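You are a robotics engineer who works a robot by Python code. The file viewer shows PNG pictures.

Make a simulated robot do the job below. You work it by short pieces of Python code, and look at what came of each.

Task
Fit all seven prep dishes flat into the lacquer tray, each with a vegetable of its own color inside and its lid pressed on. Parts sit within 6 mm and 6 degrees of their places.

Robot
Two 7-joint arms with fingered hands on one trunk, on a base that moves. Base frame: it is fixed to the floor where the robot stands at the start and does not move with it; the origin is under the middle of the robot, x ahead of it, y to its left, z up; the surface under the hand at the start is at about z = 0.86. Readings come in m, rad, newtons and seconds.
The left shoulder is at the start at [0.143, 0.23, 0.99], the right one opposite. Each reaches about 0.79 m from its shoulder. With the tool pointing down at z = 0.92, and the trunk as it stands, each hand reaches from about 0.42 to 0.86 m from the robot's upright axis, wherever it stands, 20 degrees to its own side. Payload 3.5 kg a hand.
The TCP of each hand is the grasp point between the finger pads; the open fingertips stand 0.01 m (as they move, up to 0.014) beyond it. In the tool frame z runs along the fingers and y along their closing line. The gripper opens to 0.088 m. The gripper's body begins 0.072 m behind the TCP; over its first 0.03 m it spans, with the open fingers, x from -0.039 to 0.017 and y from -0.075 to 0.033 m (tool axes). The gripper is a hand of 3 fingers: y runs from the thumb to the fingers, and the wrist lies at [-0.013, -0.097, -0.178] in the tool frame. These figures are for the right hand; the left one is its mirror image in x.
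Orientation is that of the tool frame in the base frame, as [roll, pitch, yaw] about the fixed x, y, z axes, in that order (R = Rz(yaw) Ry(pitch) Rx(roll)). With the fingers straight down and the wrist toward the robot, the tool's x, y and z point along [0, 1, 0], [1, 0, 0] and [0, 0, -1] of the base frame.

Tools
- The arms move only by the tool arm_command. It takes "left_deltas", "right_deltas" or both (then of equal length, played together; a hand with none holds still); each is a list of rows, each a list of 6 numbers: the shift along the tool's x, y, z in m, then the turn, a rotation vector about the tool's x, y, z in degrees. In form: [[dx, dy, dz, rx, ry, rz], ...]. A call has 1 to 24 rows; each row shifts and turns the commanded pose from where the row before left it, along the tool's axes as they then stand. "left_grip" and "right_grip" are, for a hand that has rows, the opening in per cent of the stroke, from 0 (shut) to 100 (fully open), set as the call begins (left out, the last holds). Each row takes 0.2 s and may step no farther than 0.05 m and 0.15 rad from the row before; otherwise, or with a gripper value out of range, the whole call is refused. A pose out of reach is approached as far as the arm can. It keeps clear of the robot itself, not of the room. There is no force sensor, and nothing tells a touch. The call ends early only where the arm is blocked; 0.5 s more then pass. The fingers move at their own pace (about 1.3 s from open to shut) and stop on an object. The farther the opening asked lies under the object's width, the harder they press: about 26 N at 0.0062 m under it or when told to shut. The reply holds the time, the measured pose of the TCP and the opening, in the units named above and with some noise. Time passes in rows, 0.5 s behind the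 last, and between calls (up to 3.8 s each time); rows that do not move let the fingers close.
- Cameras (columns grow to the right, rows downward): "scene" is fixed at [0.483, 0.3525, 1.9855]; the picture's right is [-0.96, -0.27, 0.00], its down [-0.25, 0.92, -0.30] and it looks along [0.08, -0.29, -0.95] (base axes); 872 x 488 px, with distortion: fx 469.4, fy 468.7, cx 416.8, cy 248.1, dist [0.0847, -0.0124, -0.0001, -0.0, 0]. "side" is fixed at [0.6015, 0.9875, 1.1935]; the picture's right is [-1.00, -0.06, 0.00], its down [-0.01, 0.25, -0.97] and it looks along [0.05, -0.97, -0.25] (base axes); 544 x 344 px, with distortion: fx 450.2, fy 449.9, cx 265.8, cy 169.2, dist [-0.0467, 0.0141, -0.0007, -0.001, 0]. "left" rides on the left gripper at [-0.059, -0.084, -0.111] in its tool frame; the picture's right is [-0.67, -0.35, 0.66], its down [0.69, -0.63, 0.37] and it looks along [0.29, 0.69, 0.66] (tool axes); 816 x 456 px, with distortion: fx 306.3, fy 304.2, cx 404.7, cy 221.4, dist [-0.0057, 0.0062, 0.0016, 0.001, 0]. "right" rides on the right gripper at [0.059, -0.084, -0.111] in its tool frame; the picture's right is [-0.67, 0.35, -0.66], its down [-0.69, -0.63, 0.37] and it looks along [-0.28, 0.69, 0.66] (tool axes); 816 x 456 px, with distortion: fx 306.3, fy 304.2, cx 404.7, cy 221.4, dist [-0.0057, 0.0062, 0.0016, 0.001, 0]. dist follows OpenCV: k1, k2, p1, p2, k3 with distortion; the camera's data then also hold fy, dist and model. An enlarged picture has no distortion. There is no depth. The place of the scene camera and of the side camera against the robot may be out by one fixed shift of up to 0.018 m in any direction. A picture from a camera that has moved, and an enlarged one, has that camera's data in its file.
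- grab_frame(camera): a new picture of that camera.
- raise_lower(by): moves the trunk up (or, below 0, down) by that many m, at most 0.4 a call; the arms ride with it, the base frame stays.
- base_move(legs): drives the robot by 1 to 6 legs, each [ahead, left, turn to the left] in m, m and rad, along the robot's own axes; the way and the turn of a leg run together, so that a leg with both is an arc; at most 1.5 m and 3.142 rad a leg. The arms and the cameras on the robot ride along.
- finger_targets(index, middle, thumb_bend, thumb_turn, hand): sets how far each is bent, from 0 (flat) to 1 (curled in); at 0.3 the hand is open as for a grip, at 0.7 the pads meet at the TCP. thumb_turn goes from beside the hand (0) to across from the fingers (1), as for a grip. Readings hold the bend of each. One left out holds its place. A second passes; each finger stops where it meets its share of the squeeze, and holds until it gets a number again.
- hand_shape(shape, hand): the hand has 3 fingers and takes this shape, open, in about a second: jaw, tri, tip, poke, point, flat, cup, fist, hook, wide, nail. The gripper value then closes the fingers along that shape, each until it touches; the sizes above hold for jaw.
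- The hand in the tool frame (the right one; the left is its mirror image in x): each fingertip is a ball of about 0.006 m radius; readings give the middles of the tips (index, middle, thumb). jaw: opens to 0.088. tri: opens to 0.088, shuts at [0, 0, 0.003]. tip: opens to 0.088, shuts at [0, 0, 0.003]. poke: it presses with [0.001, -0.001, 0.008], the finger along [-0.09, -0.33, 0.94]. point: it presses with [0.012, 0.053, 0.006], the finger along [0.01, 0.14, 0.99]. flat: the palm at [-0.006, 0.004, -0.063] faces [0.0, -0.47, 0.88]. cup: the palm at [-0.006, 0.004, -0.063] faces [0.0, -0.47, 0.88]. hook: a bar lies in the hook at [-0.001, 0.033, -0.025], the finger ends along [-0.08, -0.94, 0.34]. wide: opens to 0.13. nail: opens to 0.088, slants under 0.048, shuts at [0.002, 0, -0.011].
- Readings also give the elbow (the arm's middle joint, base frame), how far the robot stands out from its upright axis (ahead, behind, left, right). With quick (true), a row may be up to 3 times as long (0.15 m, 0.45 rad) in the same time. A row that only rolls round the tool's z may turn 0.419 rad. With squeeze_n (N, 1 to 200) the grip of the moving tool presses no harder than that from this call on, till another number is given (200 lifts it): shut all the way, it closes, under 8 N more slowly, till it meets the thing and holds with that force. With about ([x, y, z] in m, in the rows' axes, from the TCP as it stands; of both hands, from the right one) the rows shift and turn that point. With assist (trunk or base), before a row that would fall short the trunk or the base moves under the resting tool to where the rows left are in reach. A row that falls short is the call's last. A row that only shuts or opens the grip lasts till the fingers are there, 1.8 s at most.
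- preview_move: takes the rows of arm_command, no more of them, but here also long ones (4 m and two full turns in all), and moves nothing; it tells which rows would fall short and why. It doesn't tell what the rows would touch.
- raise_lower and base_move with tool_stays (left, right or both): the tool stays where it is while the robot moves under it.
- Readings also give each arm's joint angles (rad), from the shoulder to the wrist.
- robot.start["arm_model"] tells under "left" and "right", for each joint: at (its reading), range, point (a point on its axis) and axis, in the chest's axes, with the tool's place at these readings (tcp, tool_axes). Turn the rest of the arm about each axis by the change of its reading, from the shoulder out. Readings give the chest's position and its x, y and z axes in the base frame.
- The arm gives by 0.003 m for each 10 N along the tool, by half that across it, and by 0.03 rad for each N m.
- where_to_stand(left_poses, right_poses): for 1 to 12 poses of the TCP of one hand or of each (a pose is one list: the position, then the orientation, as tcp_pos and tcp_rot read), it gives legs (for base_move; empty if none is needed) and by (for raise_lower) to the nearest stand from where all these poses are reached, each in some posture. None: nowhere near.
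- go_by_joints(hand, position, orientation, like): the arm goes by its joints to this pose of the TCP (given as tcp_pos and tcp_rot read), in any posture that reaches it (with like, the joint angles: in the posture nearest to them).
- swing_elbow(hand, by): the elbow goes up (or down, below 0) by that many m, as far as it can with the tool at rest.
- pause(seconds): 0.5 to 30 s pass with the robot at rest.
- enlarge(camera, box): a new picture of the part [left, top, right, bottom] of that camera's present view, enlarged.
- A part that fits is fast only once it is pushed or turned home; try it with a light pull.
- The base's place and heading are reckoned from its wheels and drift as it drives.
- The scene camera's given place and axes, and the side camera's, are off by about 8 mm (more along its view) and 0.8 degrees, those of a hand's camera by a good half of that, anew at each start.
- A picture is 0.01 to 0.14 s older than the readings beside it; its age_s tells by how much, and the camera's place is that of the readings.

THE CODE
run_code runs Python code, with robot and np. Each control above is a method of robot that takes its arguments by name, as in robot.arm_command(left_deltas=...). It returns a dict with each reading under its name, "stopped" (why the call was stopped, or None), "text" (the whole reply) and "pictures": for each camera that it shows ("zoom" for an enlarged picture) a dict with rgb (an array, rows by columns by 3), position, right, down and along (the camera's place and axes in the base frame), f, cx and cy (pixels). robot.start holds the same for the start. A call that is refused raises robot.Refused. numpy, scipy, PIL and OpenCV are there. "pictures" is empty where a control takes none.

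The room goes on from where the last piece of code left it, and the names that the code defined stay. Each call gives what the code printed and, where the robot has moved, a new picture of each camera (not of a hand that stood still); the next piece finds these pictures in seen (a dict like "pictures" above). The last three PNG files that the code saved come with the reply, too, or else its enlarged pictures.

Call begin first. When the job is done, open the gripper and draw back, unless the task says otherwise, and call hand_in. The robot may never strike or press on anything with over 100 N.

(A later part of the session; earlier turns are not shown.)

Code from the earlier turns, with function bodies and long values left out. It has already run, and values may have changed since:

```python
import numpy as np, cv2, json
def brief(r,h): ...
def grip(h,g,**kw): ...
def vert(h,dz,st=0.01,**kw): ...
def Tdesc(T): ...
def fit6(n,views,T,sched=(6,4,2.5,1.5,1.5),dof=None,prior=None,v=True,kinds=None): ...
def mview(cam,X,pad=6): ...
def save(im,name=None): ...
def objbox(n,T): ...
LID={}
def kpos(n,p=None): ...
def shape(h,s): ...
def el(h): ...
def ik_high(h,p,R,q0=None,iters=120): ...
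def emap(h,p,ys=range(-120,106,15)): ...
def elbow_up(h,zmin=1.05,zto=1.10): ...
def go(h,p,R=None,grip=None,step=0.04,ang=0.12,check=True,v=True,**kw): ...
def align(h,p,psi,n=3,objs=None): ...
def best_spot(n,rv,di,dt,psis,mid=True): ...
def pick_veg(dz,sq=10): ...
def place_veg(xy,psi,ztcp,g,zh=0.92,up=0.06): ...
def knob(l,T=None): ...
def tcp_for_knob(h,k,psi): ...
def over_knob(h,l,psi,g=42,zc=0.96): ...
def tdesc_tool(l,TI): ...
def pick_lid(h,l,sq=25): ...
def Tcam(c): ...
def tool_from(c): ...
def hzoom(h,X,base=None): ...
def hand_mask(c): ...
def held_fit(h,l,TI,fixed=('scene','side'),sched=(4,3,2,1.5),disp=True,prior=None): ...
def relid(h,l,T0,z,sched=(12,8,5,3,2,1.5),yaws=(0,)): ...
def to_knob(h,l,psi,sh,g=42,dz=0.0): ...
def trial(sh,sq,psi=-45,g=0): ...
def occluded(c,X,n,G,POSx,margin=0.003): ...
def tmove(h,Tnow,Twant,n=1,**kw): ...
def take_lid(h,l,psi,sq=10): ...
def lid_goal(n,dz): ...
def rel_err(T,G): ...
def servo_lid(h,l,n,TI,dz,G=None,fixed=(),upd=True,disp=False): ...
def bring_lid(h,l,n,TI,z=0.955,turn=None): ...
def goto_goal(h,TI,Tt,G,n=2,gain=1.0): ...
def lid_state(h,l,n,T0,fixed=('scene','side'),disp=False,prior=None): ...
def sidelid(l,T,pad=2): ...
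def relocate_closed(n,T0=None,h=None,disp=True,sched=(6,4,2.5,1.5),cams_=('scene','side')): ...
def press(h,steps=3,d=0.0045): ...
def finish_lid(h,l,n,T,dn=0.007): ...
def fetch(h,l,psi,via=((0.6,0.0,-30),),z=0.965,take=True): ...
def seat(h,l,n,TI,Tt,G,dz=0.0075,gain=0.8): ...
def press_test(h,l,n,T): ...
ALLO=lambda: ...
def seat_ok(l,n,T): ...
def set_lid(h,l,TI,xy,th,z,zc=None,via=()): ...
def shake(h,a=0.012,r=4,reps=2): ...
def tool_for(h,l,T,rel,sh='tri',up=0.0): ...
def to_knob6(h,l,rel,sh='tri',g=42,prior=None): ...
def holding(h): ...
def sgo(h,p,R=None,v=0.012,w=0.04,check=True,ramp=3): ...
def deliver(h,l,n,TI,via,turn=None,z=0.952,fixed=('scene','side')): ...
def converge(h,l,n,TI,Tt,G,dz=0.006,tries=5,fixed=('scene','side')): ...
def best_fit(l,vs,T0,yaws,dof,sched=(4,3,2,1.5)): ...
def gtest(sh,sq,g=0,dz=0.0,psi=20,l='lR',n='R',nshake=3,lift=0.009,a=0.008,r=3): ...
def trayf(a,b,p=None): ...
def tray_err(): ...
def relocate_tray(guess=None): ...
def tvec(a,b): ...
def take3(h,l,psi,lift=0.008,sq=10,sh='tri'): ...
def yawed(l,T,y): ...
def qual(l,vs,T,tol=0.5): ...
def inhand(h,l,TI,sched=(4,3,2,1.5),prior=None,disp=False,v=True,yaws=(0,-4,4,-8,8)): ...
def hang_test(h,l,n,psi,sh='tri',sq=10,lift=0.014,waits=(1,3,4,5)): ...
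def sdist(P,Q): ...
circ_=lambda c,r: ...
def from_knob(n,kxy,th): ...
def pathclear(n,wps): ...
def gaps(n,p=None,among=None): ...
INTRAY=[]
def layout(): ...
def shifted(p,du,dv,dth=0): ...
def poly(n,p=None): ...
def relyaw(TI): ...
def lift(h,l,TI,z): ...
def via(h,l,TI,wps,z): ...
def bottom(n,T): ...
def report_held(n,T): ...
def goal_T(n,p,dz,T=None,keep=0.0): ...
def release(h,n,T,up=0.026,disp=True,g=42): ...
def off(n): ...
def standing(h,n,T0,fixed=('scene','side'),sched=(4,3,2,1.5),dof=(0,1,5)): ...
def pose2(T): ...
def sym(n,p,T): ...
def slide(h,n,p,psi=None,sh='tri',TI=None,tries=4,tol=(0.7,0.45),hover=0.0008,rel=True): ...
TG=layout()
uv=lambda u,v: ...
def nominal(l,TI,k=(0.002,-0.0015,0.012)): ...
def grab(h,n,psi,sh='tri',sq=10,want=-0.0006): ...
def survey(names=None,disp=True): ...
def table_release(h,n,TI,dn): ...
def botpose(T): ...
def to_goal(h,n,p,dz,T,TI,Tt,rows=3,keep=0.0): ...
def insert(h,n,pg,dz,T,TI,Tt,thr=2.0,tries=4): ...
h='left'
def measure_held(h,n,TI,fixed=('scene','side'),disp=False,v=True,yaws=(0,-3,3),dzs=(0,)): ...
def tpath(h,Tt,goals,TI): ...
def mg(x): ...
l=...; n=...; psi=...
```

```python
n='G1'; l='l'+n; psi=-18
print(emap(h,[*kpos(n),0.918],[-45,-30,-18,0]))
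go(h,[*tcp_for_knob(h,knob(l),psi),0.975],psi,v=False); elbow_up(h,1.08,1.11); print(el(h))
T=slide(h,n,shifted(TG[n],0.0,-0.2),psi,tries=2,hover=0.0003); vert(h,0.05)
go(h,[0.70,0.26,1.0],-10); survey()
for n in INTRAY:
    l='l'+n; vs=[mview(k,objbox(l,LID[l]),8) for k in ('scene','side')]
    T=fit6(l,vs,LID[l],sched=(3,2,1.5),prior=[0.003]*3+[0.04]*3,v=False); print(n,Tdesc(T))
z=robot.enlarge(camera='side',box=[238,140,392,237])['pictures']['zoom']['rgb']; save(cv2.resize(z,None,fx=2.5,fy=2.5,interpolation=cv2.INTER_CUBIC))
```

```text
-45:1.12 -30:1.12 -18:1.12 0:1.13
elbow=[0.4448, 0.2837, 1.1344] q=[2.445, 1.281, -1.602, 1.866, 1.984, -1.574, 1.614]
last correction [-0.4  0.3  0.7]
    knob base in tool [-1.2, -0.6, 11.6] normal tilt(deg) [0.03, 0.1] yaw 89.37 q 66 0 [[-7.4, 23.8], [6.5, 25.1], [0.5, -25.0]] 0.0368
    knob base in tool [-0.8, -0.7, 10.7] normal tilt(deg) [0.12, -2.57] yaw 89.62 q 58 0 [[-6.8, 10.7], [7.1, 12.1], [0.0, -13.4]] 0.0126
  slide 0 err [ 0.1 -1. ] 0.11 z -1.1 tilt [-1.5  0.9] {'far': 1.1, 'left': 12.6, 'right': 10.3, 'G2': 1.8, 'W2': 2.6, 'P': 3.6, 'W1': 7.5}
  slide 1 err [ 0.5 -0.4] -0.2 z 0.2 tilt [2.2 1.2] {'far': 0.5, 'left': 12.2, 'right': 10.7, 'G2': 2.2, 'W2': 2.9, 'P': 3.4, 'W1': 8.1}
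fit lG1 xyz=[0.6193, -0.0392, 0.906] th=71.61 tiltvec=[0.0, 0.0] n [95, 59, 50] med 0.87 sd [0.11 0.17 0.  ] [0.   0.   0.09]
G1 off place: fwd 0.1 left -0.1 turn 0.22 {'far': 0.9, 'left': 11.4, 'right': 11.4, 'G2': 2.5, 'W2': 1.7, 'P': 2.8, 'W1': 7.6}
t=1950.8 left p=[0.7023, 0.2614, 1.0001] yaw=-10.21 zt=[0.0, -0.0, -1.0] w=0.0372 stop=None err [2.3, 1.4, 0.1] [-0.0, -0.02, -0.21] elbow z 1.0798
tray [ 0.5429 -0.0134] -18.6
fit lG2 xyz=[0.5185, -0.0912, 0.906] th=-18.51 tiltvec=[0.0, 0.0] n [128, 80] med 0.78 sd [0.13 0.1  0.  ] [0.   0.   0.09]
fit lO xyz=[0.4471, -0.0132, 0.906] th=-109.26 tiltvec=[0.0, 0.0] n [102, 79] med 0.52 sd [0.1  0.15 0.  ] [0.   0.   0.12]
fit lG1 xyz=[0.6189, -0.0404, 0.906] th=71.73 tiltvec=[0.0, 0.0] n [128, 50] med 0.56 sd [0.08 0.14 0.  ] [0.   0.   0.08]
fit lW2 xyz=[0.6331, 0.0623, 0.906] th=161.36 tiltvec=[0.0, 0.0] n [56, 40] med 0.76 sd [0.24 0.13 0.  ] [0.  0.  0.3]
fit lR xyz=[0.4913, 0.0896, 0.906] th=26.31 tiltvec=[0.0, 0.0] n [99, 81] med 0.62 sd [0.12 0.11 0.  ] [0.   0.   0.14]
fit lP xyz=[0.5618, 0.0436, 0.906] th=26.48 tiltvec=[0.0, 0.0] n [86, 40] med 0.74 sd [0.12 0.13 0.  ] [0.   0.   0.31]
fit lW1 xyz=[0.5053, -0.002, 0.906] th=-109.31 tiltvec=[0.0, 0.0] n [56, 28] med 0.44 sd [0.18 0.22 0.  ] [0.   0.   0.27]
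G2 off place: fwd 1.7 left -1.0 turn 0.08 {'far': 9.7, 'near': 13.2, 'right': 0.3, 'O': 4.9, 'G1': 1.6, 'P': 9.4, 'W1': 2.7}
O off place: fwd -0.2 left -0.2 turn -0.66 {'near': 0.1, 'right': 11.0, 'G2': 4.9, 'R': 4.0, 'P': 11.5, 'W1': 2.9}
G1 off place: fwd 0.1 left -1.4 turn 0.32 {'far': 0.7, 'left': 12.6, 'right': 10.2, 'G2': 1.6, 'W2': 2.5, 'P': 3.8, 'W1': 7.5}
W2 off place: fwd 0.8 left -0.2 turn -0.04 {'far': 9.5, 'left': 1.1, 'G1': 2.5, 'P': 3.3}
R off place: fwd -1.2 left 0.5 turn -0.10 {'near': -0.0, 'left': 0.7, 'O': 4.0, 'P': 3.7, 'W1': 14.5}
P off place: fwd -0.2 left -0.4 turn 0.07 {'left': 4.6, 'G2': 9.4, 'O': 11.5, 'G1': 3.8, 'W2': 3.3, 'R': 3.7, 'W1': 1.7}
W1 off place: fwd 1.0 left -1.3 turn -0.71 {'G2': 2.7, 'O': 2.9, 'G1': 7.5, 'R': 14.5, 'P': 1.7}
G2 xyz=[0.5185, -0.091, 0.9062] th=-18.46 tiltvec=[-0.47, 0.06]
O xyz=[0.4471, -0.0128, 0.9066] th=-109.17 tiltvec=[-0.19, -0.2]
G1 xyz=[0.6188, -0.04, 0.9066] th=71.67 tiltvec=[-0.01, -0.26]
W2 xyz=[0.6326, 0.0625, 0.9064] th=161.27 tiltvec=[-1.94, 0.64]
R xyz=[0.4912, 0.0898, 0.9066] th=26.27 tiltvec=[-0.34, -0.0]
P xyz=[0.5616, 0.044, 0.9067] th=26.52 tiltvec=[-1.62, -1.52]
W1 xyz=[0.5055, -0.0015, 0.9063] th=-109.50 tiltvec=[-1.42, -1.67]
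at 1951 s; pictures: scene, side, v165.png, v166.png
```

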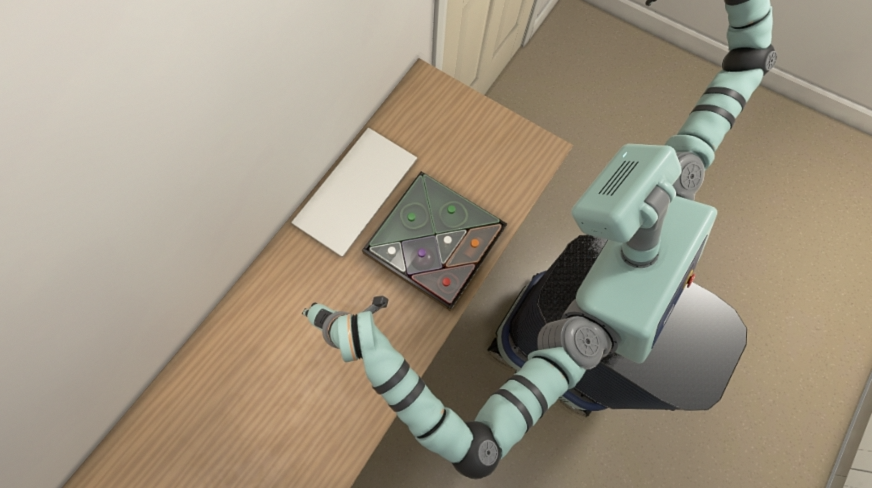

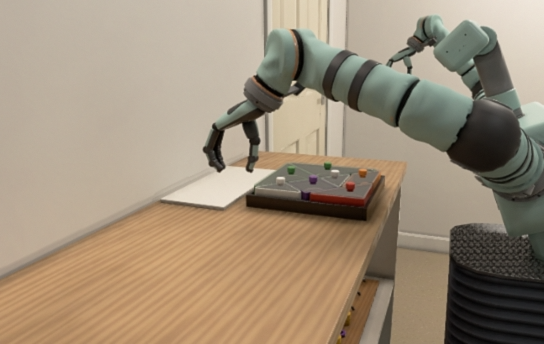

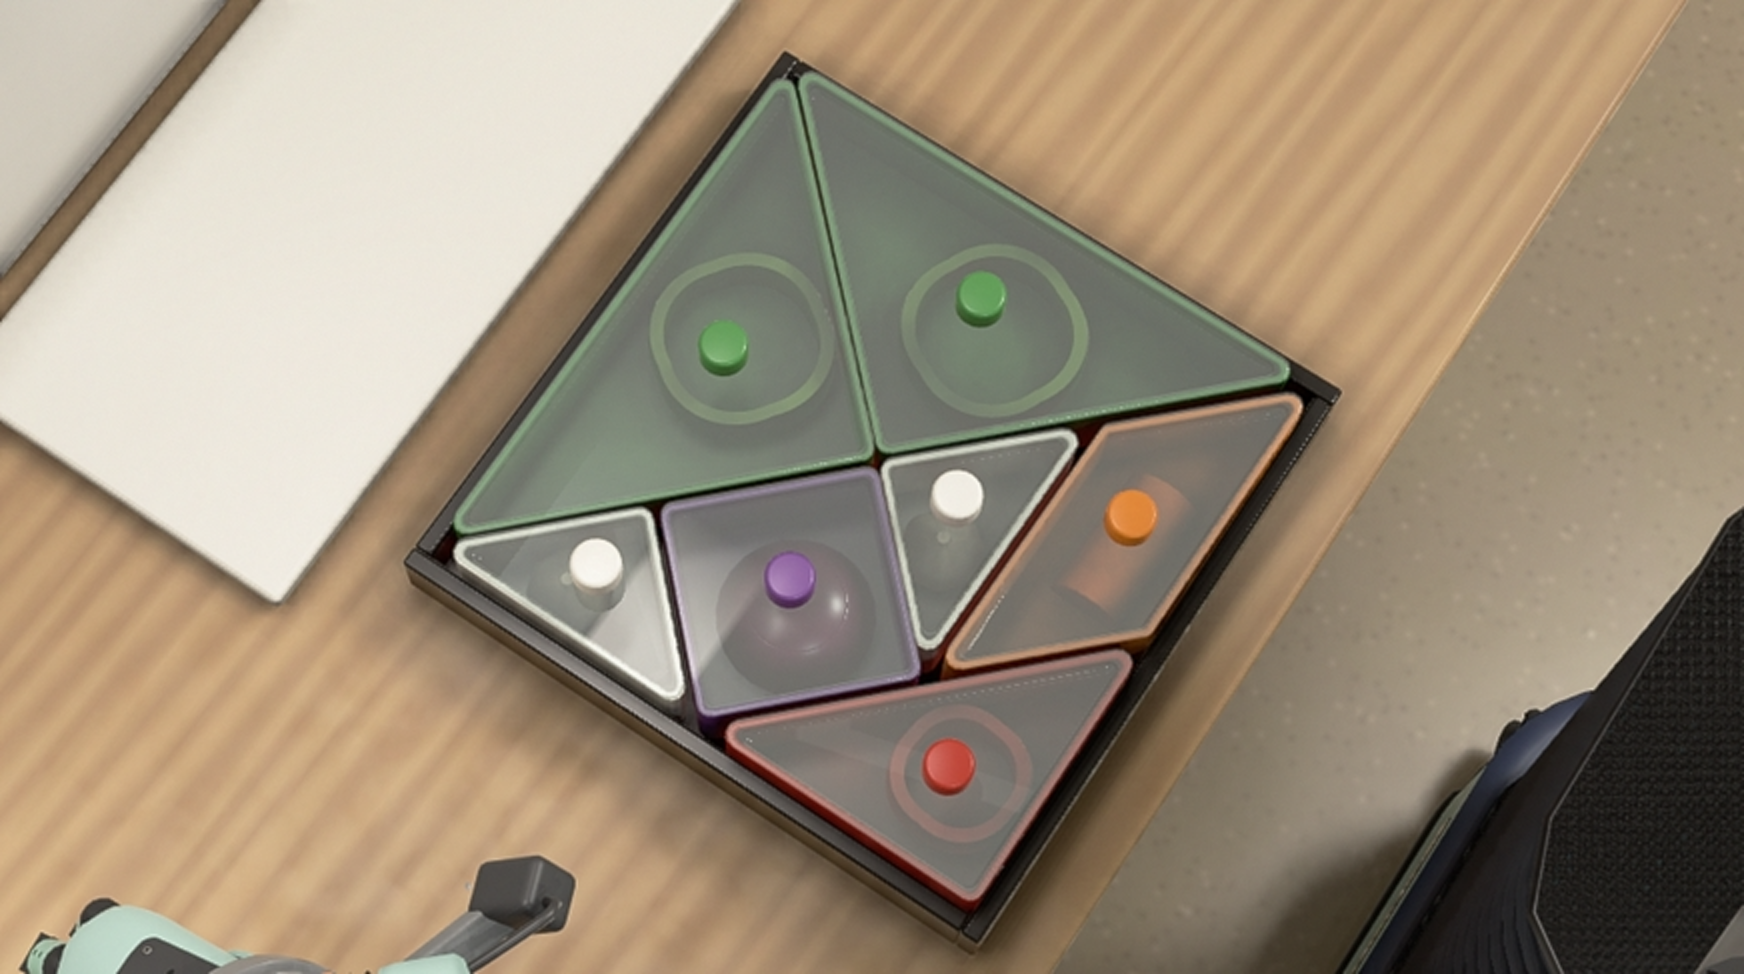

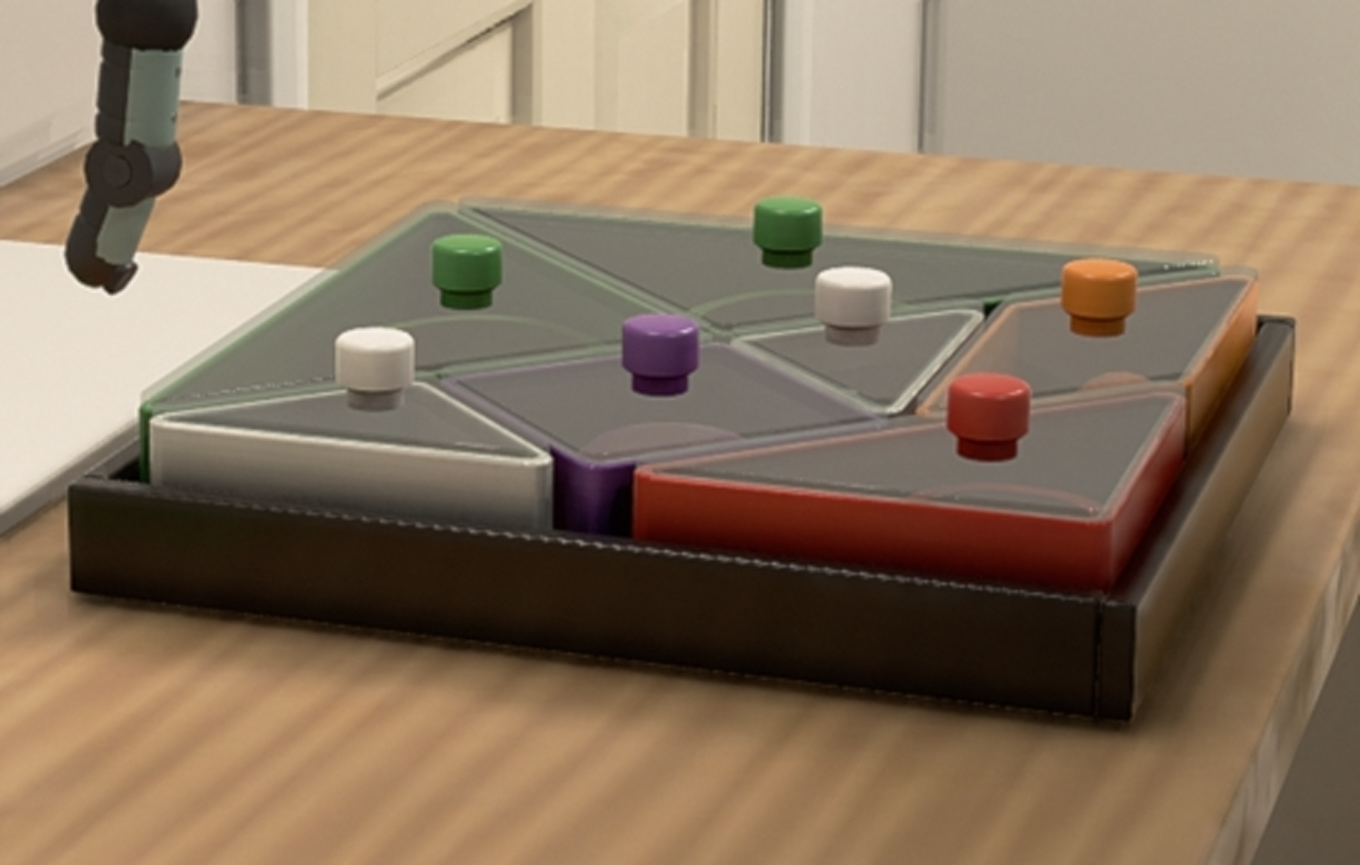

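```python
go(h,[0.62,0.45,1.10],0); shape(h,'jaw'); grip(h,100); grip('right',100)
r=robot.pause(seconds=3); print(brief(r,'left')); print(brief(r,'right'))
survey()
```

```text
t=1953.2 left p=[0.6177, 0.4486, 1.0976] yaw=-0.07 zt=[0.004, -0.005, -1.0] w=0.0372 stop=None err [-2.3, -1.4, -2.4] [-0.29, -0.21, -0.07] elbow z 1.0729
t=1958.3 left p=[0.6177, 0.4486, 1.0975] yaw=-0.07 zt=[0.004, -0.003, -1.0] w=0.088 stop=None
t=1958.3 right p=[0.2418, -0.622, 1.0918] yaw=-8.07 zt=[0.005, 0.004, -1.0] w=0.0877 stop=None
tray [ 0.5429 -0.0134] -18.59
fit lG2 xyz=[0.5186, -0.0912, 0.906] th=-18.51 tiltvec=[0.0, 0.0] n [128, 78] med 0.75 sd [0.13 0.1  0.  ] [0.   0.   0.09]
fit lO xyz=[0.4471, -0.0132, 0.906] th=-109.26 tiltvec=[0.0, 0.0] n [102, 76] med 0.52 sd [0.1  0.15 0.  ] [0.   0.   0.12]
fit lG1 xyz=[0.6189, -0.0404, 0.906] th=71.72 tiltvec=[0.0, 0.0] n [128, 51] med 0.56 sd [0.08 0.14 0.  ] [0.   0.   0.08]
fit lW2 xyz=[0.633, 0.0623, 0.906] th=161.35 tiltvec=[0.0, 0.0] n [56, 39] med 0.80 sd [0.24 0.13 0.  ] [0.  0.  0.3]
fit lR xyz=[0.4913, 0.0896, 0.906] th=26.31 tiltvec=[0.0, 0.0] n [99, 82] med 0.61 sd [0.11 0.11 0.  ] [0.   0.   0.14]
fit lP xyz=[0.5617, 0.0435, 0.906] th=26.42 tiltvec=[0.0, 0.0] n [85, 39] med 0.74 sd [0.12 0.13 0.  ] [0.   0.   0.31]
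fit lW1 xyz=[0.5053, -0.002, 0.906] th=-109.28 tiltvec=[0.0, 0.0] n [56, 34] med 0.44 sd [0.17 0.21 0.  ] [0.   0.   0.27]
G2 off place: fwd 1.7 left -0.9 turn 0.08 {'far': 9.6, 'near': 13.2, 'right': 0.3, 'O': 4.9, 'G1': 1.5, 'P': 9.3, 'W1': 2.7}
O off place: fwd -0.2 left -0.1 turn -0.66 {'near': 0.1, 'right': 11.1, 'G2': 4.9, 'R': 4.0, 'P': 11.4, 'W1': 2.9}
G1 off place: fwd 0.1 left -1.4 turn 0.31 {'far': 0.7, 'left': 12.6, 'right': 10.2, 'G2': 1.5, 'W2': 2.5, 'P': 3.7, 'W1': 7.5}
W2 off place: fwd 0.8 left -0.2 turn -0.06 {'far': 9.6, 'left': 1.2, 'G1': 2.5, 'P': 3.4}
R off place: fwd -1.2 left 0.5 turn -0.10 {'near': -0.0, 'left': 0.7, 'O': 4.0, 'P': 3.8, 'W1': 14.5}
P off place: fwd -0.3 left -0.6 turn 0.01 {'left': 4.7, 'G2': 9.3, 'O': 11.4, 'G1': 3.7, 'W2': 3.4, 'R': 3.8, 'W1': 1.6}
W1 off place: fwd 1.0 left -1.3 turn -0.69 {'G2': 2.7, 'O': 2.9, 'G1': 7.5, 'R': 14.5, 'P': 1.6}
at 1958 s; pictures: scene, right, left, side, v167.png
```

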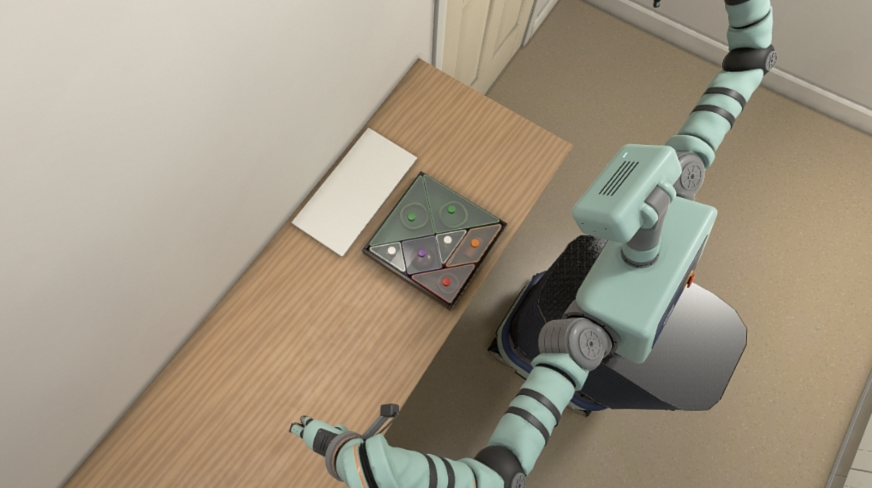

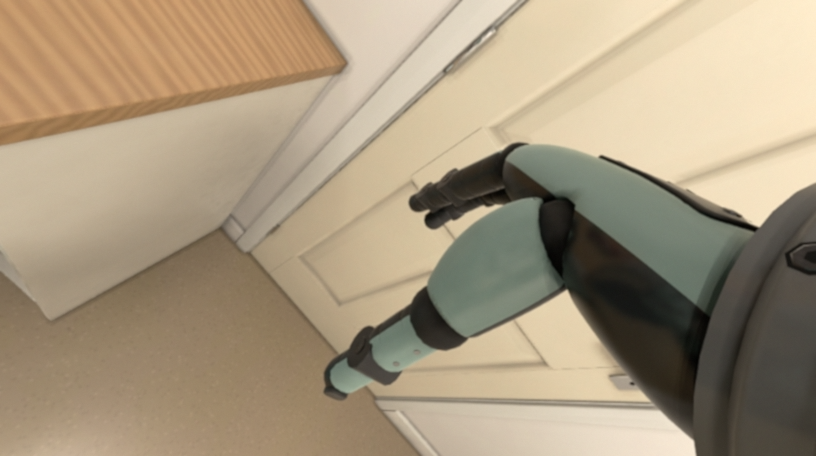

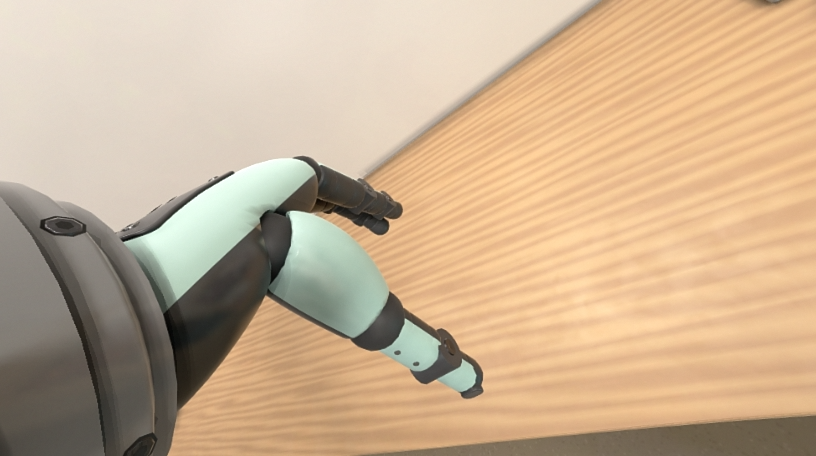

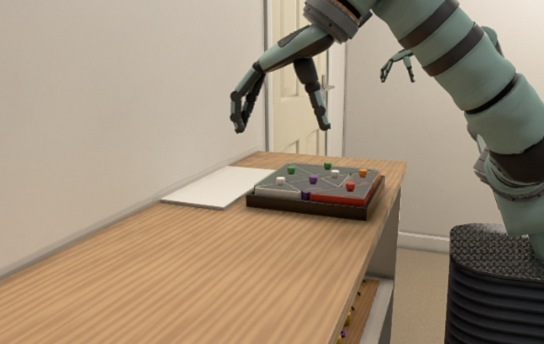

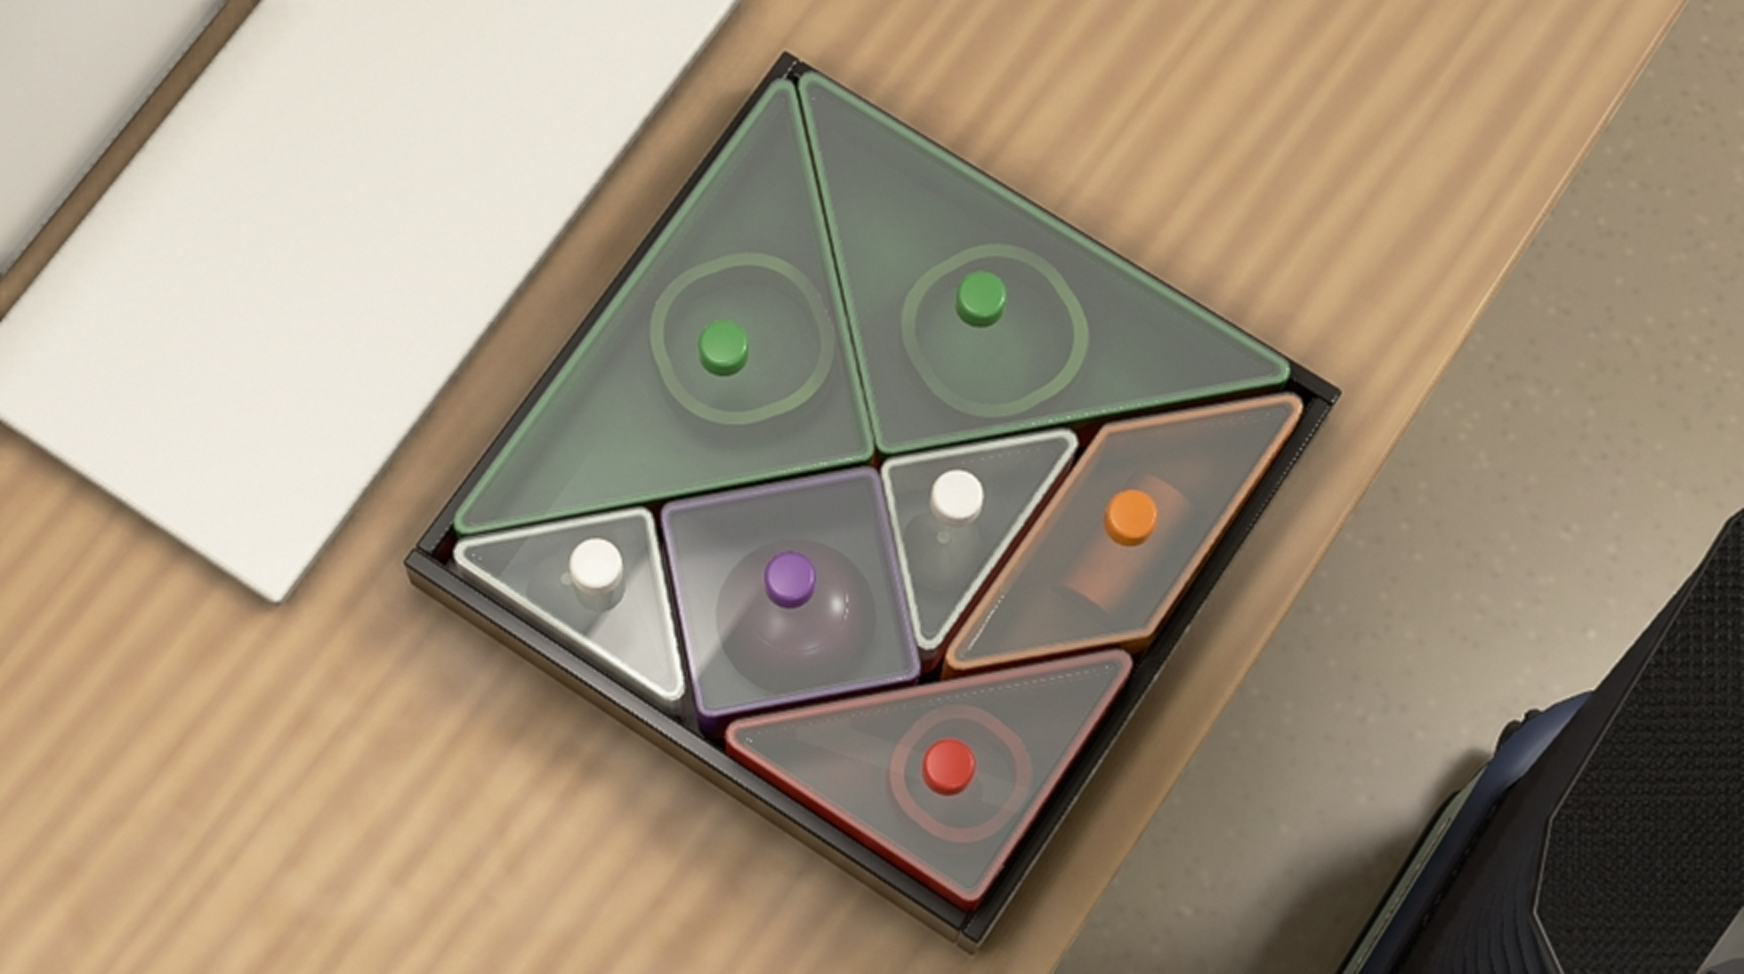

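Request:
hand_in()

```text
Handed in.
```

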